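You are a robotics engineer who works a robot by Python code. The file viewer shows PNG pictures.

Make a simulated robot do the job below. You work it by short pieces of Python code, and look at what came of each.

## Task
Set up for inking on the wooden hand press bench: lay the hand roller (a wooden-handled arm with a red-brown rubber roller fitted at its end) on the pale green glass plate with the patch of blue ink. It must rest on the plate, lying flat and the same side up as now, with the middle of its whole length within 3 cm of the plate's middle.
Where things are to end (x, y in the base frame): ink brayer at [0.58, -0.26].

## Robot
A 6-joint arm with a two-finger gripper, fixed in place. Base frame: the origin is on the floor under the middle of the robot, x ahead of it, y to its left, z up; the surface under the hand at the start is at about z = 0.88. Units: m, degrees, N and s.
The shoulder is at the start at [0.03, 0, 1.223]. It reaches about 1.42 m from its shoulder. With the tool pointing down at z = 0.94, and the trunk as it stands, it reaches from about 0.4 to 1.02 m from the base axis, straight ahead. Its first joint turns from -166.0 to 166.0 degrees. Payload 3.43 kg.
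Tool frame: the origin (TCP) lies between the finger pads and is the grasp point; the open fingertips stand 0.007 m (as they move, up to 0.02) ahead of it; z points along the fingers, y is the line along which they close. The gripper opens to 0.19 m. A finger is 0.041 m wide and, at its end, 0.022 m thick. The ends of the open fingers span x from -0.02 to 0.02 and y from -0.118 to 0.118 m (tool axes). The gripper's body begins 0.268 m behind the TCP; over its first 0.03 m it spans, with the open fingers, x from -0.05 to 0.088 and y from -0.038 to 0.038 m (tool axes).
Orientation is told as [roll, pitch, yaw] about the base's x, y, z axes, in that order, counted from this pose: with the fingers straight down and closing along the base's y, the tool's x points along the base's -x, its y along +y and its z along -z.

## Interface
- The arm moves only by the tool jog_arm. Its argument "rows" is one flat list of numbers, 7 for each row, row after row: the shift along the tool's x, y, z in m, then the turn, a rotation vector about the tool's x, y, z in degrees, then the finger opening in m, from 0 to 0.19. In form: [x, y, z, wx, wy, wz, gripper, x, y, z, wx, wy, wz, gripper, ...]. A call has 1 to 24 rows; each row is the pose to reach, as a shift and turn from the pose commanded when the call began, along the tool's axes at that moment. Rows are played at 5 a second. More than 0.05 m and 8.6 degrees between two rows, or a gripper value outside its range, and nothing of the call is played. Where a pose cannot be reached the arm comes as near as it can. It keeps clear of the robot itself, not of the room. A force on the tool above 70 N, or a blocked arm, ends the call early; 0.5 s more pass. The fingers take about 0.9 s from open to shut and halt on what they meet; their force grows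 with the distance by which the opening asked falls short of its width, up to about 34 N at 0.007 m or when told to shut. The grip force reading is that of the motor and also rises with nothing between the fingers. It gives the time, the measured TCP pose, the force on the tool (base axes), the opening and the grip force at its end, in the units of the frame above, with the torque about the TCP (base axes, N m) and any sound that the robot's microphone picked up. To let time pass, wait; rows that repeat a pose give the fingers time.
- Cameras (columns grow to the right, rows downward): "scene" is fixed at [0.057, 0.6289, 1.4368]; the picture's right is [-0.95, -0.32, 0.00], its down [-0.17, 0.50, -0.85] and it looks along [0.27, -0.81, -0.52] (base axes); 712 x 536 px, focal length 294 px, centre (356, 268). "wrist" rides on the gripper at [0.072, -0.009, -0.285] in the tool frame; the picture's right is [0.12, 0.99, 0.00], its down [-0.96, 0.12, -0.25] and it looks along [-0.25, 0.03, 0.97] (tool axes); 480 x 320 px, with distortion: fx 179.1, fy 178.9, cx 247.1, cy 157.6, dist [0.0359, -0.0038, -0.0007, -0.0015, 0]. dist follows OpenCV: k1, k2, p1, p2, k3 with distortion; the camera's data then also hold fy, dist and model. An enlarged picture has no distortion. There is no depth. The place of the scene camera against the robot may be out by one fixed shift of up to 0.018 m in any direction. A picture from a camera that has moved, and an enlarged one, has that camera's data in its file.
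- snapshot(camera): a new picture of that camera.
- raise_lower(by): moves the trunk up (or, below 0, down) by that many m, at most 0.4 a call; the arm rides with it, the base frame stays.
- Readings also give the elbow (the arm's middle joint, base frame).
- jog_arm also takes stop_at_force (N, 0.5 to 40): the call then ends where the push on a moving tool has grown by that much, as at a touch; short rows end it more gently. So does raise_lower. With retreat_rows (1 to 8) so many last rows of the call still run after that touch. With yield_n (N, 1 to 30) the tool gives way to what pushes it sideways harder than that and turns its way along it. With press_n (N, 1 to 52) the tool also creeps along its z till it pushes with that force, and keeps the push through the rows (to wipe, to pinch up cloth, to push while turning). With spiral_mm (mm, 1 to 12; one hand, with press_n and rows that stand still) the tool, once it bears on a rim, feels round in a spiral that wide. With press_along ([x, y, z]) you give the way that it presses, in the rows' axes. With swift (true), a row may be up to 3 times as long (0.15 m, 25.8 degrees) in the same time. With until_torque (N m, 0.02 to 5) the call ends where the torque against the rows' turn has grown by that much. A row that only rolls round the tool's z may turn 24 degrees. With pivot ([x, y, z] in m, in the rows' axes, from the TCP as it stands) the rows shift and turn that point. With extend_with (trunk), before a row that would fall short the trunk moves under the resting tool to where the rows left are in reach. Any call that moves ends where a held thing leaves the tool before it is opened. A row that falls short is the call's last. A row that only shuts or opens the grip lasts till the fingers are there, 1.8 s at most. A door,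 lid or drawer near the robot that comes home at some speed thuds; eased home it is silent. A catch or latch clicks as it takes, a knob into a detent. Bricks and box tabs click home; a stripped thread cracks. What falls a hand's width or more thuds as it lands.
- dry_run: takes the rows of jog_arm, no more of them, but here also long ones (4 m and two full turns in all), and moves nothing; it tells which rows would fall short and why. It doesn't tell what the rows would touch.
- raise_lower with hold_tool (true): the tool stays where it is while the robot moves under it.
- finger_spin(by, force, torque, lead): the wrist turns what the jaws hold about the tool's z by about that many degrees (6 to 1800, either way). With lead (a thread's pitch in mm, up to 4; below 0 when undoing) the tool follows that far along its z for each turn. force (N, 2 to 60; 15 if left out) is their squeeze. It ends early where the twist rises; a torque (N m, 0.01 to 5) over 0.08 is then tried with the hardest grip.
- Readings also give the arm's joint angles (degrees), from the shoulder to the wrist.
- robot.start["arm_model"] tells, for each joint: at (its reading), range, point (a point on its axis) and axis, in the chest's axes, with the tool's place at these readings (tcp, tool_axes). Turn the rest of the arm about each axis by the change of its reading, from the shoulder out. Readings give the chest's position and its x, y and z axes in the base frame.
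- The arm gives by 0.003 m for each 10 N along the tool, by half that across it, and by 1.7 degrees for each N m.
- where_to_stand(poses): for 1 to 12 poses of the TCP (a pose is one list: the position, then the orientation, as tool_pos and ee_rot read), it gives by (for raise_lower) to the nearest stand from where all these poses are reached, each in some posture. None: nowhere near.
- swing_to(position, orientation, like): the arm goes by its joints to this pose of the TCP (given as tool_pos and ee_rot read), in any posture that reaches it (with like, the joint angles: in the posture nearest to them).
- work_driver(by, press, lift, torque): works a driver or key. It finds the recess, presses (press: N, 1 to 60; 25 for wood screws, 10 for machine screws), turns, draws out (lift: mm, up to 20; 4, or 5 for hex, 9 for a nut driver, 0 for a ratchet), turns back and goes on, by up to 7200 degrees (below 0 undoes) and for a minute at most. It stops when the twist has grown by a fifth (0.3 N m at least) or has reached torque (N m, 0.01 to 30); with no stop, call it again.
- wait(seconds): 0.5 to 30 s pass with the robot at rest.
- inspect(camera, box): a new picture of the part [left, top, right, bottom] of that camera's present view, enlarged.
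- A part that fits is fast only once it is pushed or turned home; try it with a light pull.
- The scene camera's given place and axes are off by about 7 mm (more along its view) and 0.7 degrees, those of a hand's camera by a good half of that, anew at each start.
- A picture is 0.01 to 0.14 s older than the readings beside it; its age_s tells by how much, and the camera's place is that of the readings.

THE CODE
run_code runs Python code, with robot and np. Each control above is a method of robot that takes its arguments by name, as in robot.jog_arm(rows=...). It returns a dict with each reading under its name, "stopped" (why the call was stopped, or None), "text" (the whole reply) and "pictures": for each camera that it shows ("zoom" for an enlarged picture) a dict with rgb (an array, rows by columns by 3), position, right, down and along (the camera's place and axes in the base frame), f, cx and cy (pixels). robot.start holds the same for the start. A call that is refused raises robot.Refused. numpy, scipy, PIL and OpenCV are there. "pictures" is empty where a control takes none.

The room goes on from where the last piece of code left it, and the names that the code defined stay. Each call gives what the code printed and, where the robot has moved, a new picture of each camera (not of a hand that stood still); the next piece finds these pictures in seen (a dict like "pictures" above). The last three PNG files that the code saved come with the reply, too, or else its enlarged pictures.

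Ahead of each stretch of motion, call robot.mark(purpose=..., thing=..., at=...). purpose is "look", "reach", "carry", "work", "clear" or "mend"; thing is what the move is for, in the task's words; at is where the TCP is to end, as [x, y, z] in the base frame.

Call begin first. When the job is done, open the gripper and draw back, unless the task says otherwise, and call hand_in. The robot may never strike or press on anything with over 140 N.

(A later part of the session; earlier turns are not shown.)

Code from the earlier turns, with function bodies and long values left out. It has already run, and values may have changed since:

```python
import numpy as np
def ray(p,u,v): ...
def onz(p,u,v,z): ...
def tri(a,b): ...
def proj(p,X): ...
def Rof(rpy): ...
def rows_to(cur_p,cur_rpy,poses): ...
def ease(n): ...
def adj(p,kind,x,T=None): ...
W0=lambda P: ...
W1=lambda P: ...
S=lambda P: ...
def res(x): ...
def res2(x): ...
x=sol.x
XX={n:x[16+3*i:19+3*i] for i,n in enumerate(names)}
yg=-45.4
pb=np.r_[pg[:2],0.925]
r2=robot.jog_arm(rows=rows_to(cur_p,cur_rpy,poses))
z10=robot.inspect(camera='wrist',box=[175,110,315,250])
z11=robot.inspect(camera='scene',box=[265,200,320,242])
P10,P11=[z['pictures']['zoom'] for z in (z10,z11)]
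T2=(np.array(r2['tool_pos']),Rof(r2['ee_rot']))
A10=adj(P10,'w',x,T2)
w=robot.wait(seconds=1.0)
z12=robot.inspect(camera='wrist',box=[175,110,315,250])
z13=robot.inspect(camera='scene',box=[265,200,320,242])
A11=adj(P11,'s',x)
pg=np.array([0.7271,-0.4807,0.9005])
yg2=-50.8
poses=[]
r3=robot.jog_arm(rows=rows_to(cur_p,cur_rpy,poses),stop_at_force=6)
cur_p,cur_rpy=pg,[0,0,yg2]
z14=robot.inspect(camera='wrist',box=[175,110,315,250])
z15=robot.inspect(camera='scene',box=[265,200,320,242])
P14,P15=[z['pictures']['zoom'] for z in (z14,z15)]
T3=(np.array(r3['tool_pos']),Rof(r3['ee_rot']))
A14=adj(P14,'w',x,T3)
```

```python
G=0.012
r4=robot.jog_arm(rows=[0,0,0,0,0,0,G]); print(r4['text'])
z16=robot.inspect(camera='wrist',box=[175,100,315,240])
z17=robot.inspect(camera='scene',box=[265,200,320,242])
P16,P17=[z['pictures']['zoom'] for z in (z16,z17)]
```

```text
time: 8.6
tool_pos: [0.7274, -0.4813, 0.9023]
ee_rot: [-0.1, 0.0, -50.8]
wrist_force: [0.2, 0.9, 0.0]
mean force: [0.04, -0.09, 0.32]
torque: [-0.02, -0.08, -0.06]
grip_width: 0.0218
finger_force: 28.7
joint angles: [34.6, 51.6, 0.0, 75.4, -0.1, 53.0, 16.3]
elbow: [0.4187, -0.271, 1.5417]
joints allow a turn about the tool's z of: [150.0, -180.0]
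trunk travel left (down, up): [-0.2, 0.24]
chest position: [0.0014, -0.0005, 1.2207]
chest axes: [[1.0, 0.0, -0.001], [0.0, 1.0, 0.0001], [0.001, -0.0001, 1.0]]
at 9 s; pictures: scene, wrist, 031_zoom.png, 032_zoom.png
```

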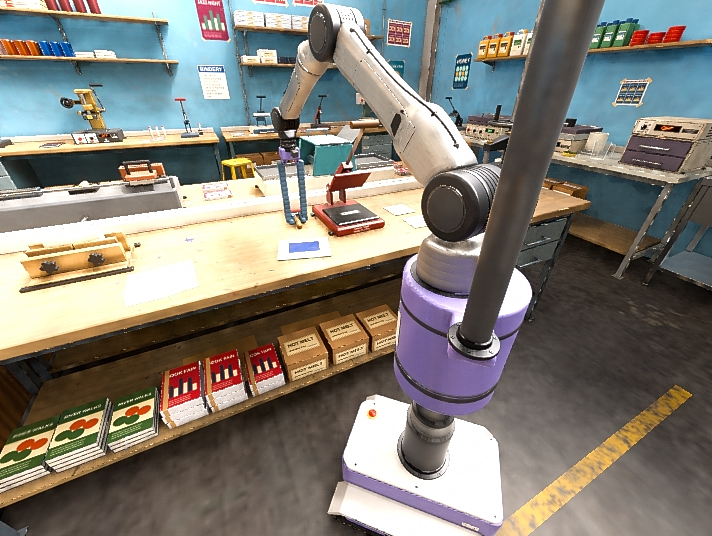

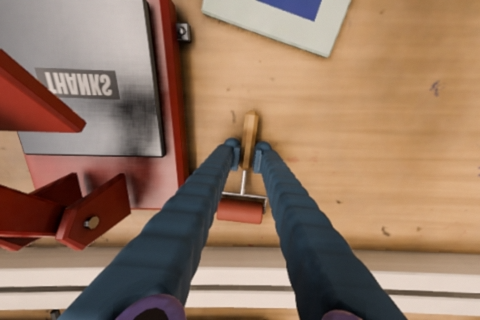

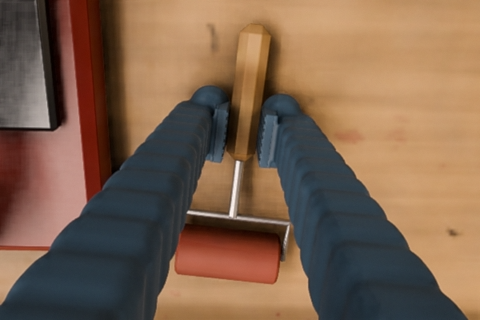

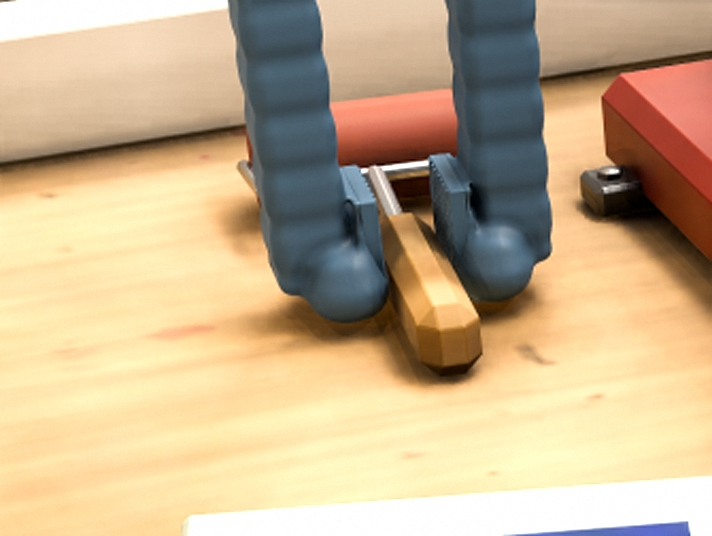

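```python
T4=(np.array(r4['tool_pos']),Rof(r4['ee_rot'])); A16=adj(P16,'w',x,T4)
loc={}
for n,uv,z in [('hend',(255,24),0.894),('T',(233,217),0.901),('farL',(175,274),0.903),('farR',(277,283),0.903),('axR',(283,261),0.901)]:
    loc[n]=T4[1].T@(onz(A16,*uv,z)-T4[0]); print(n,loc[n].round(4))
s_end=-loc['hend'][0]; s_far=-(loc['farL'][0]+loc['farR'][0])/2; s_mid=(s_end+s_far)/2
print('length',s_far-s_end,'mid',s_mid)
pc=np.mean([XX[k] for k in('pA','pB','pC','pD')],0)
e=(XX['pD']-XX['pA'])+(XX['pC']-XX['pB']); yp=np.degrees(np.arctan2(e[1],e[0])); print('plate',pc,yp,np.linalg.norm(e)/2)
u=np.array([np.cos(np.radians(yp)),np.sin(np.radians(yp))])
goal=np.array([0.580,-0.264])
pt=np.r_[goal-u*(s_mid-0.005),0.908]; print('target tcp',pt)
ph=pt+[0,0,0.04]
poses=[]
N=14
for s in ease(N):
    h=np.clip((s-0.10)/0.90,0,1); h=0.5*h+0.5*(3*h*h-2*h**3)
    up=np.sin(min(1,s/0.35)*np.pi/2); dn=np.clip((s-0.6)/0.4,0,1); dn=3*dn**2-2*dn**3
    zz_=cur_p[2]+(0.975-cur_p[2])*up+(ph[2]-0.975)*dn
    poses.append((np.r_[cur_p[:2]+(ph-cur_p)[:2]*h,zz_],[0,0,yg2+(yp-yg2)*h],G))
rows=np.array(rows_to(cur_p,cur_rpy,poses)).reshape(-1,7)
d=np.diff(np.vstack([np.zeros(7),rows]),axis=0); print(np.linalg.norm(d[:,:3],axis=1).round(3),np.abs(d[:,5]).round(1))
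print(robot.dry_run(rows=rows.ravel().tolist())['text'])
```

```text
hend [0.0732 0.0003 0.0083]
T [-0.07    0.0014  0.0013]
farL [-0.1233 -0.0385 -0.0006]
farR [-0.1215  0.0424 -0.0008]
axR [-0.1027  0.0446  0.0012]
length 0.19564713884136342 mid 0.024585625792211054
plate [ 0.57995634 -0.26544627  0.8852171 ] 28.949849216606143 0.19586485837408935
target tcp [ 0.56286172 -0.2734803   0.908     ]
[0.014 0.018 0.022 0.024 0.025 0.029 0.032 0.033 0.031 0.029 0.024 0.018
 0.012 0.007] [0.  0.  3.5 5.4 7.2 8.6 9.6 9.8 9.4 8.4 6.9 5.2 3.6 2.2]
every row is in reach
at 9 s; pictures: scene, wrist
```

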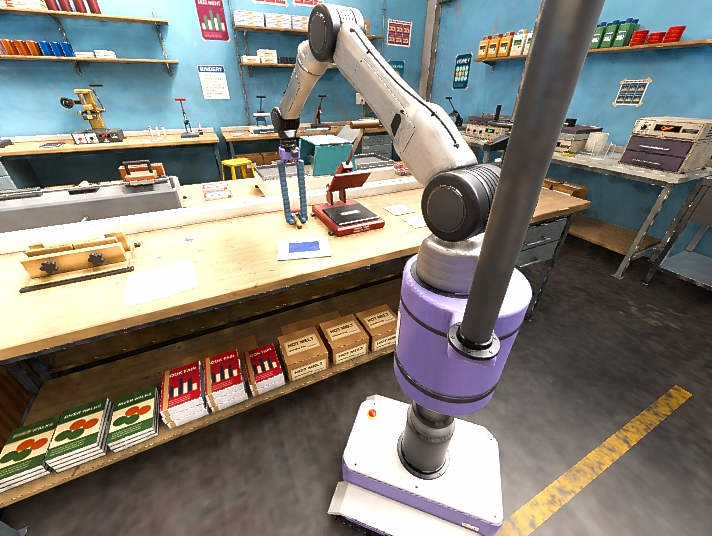

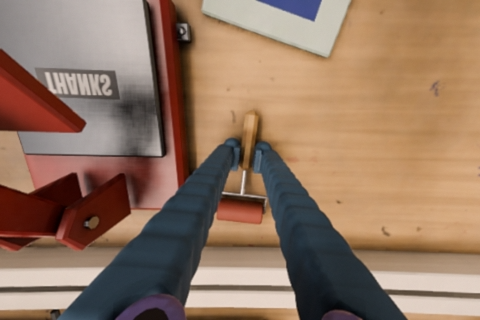

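```python
poses=[]
for s in ease(17):
    h=np.clip((s-0.10)/0.90,0,1); h=0.5*h+0.5*(3*h*h-2*h**3)
    up=np.sin(min(1,s/0.35)*np.pi/2); dn=np.clip((s-0.6)/0.4,0,1); dn=3*dn**2-2*dn**3
    zz_=cur_p[2]+(0.975-cur_p[2])*up+(ph[2]-0.975)*dn
    poses.append((np.r_[cur_p[:2]+(ph-cur_p)[:2]*h,zz_],[0,0,yg2+(yp-yg2)*h],G))
robot.mark(purpose='carry',thing='hand roller',at=pt.tolist())
r5=robot.jog_arm(rows=rows_to(cur_p,cur_rpy,poses)); print(r5['text'])
cur_p,cur_rpy=ph,[0,0,yp]
z18=robot.inspect(camera='wrist',box=[175,100,315,240])
z19=robot.inspect(camera='scene',box=[270,210,340,265])
P18,P19=[z['pictures']['zoom'] for z in (z18,z19)]
T5=(np.array(r5['tool_pos']),Rof(r5['ee_rot'])); A18=adj(P18,'w',x,T5)
for k in('pA','pB','pC','pD'): print(k,proj(A18,XX[k]).round(0))
```

```text
time: 12.5
tool_pos: [0.5613, -0.2733, 0.949]
ee_rot: [0.3, 0.1, 28.9]
wrist_force: [0.6, -0.1, -2.8]
torque: [-0.03, 0.07, 0.03]
grip_width: 0.0218
finger_force: 28.8
joint angles: [27.3, 29.5, 0.0, 116.3, 0.2, 34.4, -56.4]
elbow: [0.3139, -0.1455, 1.6979]
joints allow a turn about the tool's z of: [230.0, -110.0]
trunk travel left (down, up): [-0.2, 0.24]
chest position: [0.0013, -0.0004, 1.2207]
chest axes: [[1.0, 0.0, -0.0009], [0.0, 1.0, 0.0], [0.0009, 0.0, 1.0]]
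pA [158.   5.]
pB [347.  28.]
pC [310. 239.]
pD [144. 223.]
at 12 s; pictures: scene, wrist, 037_zoom.png, 038_zoom.png
```

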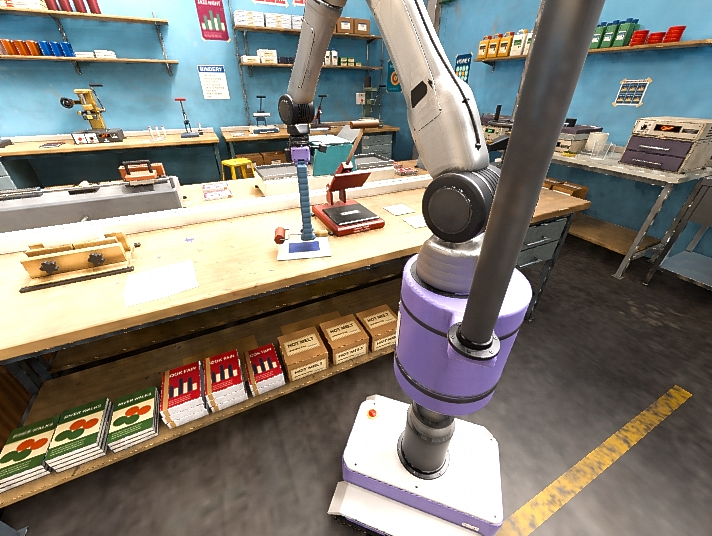

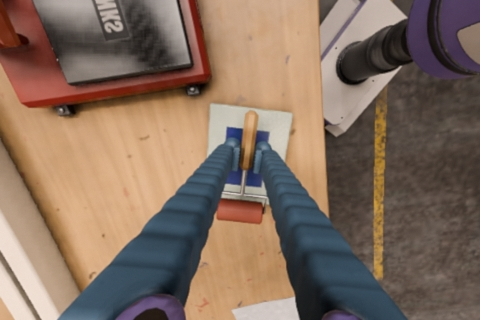

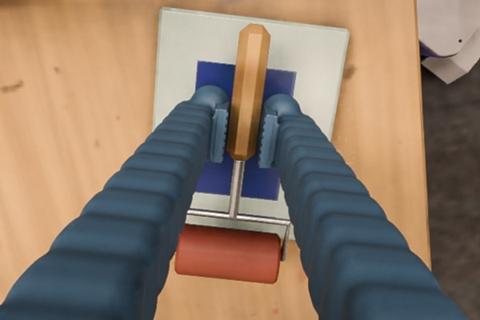

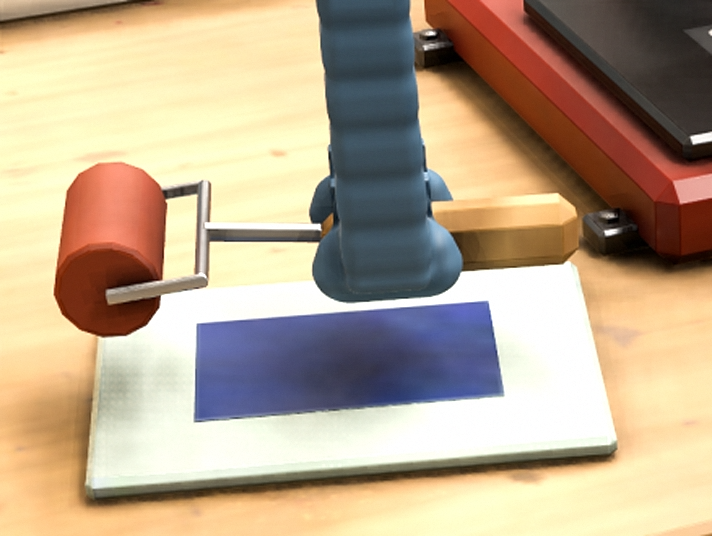

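```python
poses=[(np.r_[pt[:2],z],[0,0,yp],G) for z in (0.935,0.922,0.914,0.911,0.909,0.9075,0.906,0.9045,0.903)]
r6=robot.jog_arm(rows=rows_to(cur_p,cur_rpy,poses),stop_at_force=3.0); print(r6['text'])
z20=robot.inspect(camera='wrist',box=[175,90,325,240])
z21=robot.inspect(camera='scene',box=[270,215,340,268])
```

```text
time: 15.0
tool_pos: [0.5621, -0.2746, 0.9124]
ee_rot: [0.0, 0.0, 29.0]
wrist_force: [0.1, 0.0, 0.7]
torque: [-0.03, 0.03, 0.06]
grip_width: 0.0218
finger_force: 28.7
joint angles: [27.4, 32.6, 0.0, 117.5, 0.2, 29.9, -56.4]
elbow: [0.3378, -0.1578, 1.6772]
joints allow a turn about the tool's z of: [230.0, -110.0]
trunk travel left (down, up): [-0.2, 0.24]
chest position: [0.0011, -0.0004, 1.2207]
chest axes: [[1.0, 0.0, -0.0008], [0.0, 1.0, 0.0], [0.0008, 0.0, 1.0]]
stopped in row 6: the force on the tool changed by as much as was asked; the commanded pose now lies on the row's line, as far along as the tool got
at 15 s; pictures: scene, wrist, 041_zoom.png, 042_zoom.png
```

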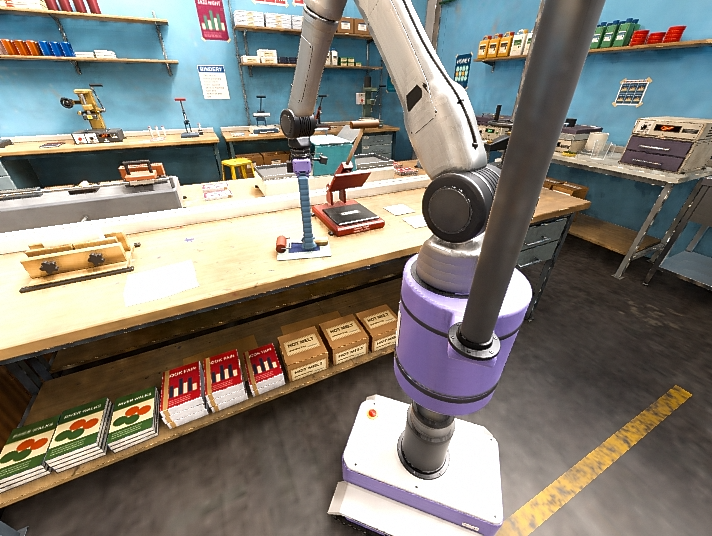

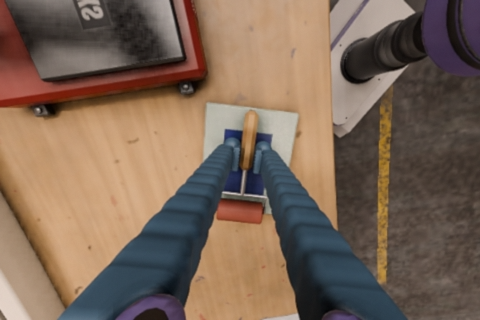

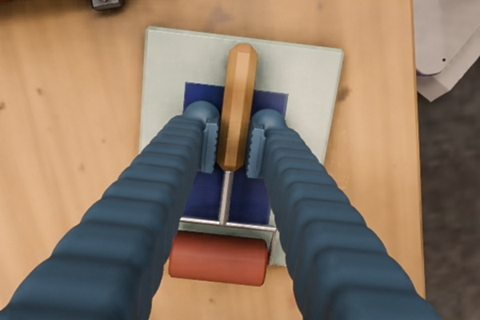

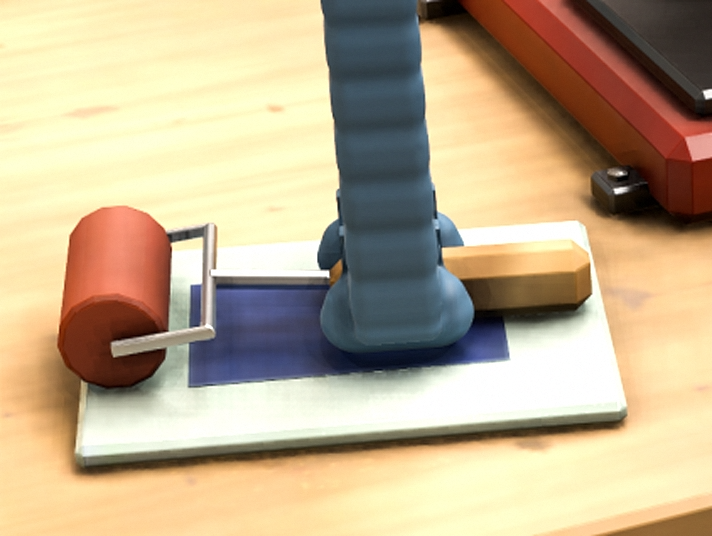

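```python
p6=np.array(r6['tool_pos'])
robot.mark(purpose='clear',thing='hand roller',at=(p6+[0,0,0.14]).tolist())
rows=[]
for dz,g in [(0,0.03),(0,0.045),(0.003,0.06),(0.015,0.07),(0.04,0.08),(0.075,0.08),(0.11,0.08),(0.132,0.08),(0.14,0.08)]:
    rows+=[0,0,-dz,0,0,0,g]
r7=robot.jog_arm(rows=rows); print(r7['text'])
z22=robot.inspect(camera='wrist',box=[190,85,310,205])
z23=robot.inspect(camera='scene',box=[270,215,340,268])
z24=robot.inspect(camera='scene',box=[270,100,400,260])
```

```text
time: 18.0
tool_pos: [0.5642, -0.2732, 1.0505]
ee_rot: [0.0, 0.1, 29.0]
wrist_force: [0.0, 0.9, -0.7]
torque: [0.04, 0.0, -0.01]
grip_width: 0.0797
finger_force: 0.2
joint angles: [27.2, 22.3, 0.0, 111.6, 0.0, 46.2, -56.0]
elbow: [0.2594, -0.1175, 1.7334]
joints allow a turn about the tool's z of: [220.0, -110.0]
trunk travel left (down, up): [-0.2, 0.24]
chest position: [0.001, -0.0005, 1.2207]
chest axes: [[1.0, 0.0, -0.0007], [0.0, 1.0, 0.0], [0.0007, 0.0, 1.0]]
at 18 s; pictures: scene, wrist, 045_zoom.png, 046_zoom.png, 047_zoom.png
```

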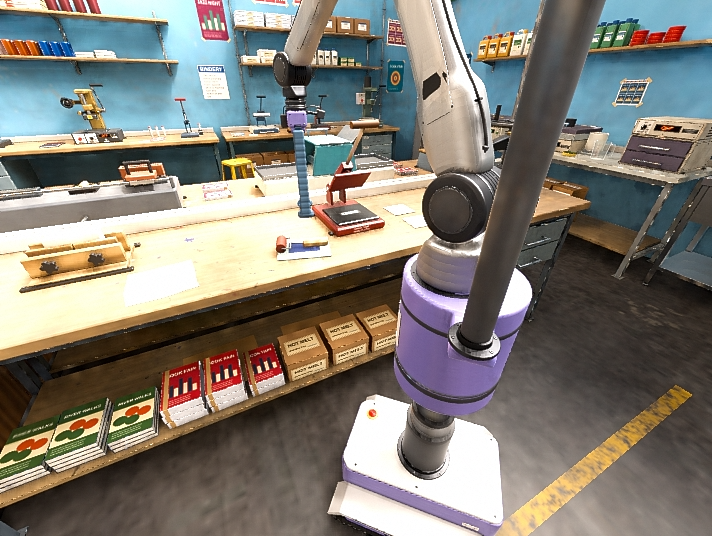

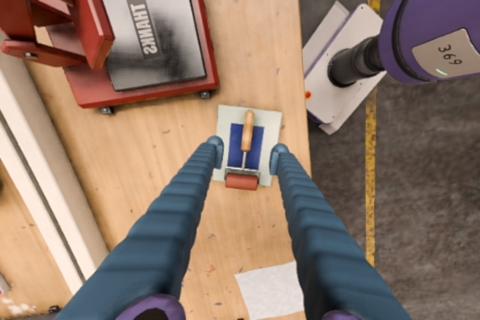

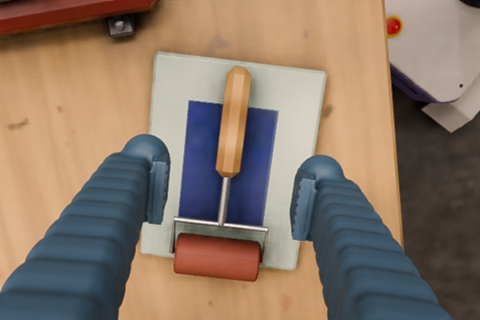

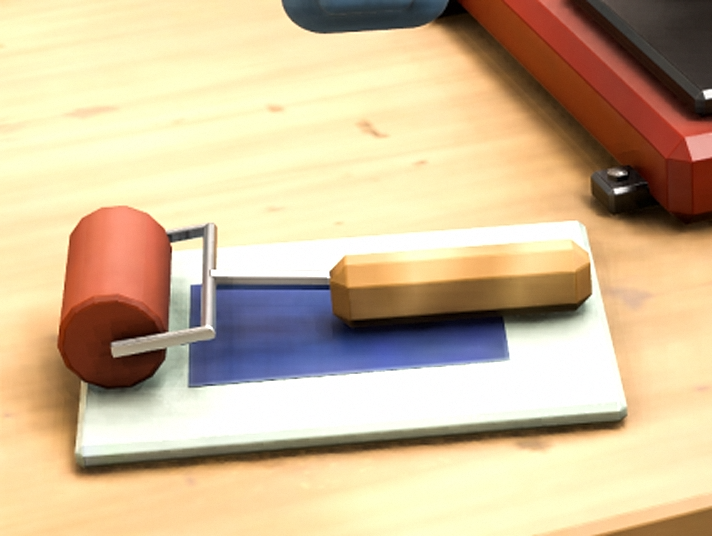

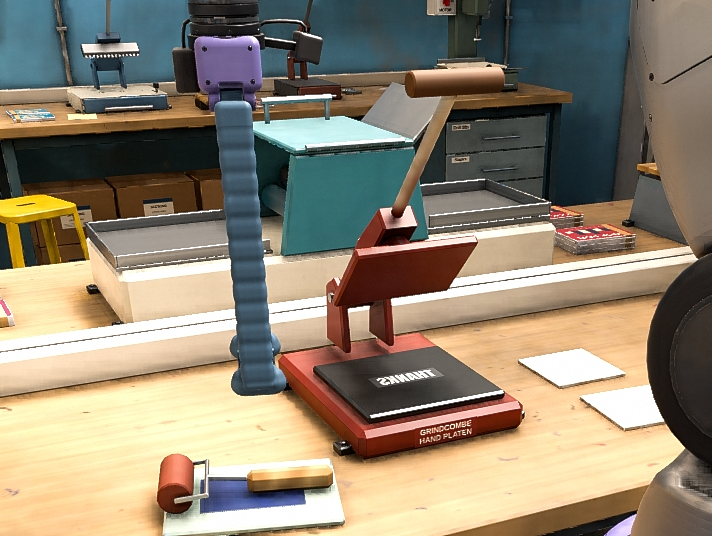

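```python
T7=(np.array(r7['tool_pos']),Rof(r7['ee_rot'])); A22=adj(z22['pictures']['zoom'],'w',x,T7)
cs=np.array([onz(A22,*uv,0.887) for uv in [(156,52),(327,71),(296,270),(140,253)]])
he=onz(A22,239,66,0.902); fr=(onz(A22,174,273,0.912)+onz(A22,257,282,0.912))/2
mid=(he+fr)/2
print('plate mid',cs.mean(0).round(4),'brayer mid',mid.round(4),'length',np.linalg.norm(fr-he).round(4))
print('off plate mid',np.linalg.norm((mid-cs.mean(0))[:2]).round(4),'off given',np.linalg.norm(mid[:2]-[0.58,-0.26]).round(4))
```

```text
plate mid [ 0.5793 -0.2638  0.887 ] brayer mid [ 0.5849 -0.2629  0.907 ] length 0.1978
off plate mid 0.0056 off given 0.0056
at 18 s; pictures: none, as the robot has not moved
```

Request:
hand_in()

```text
Handed in.
```

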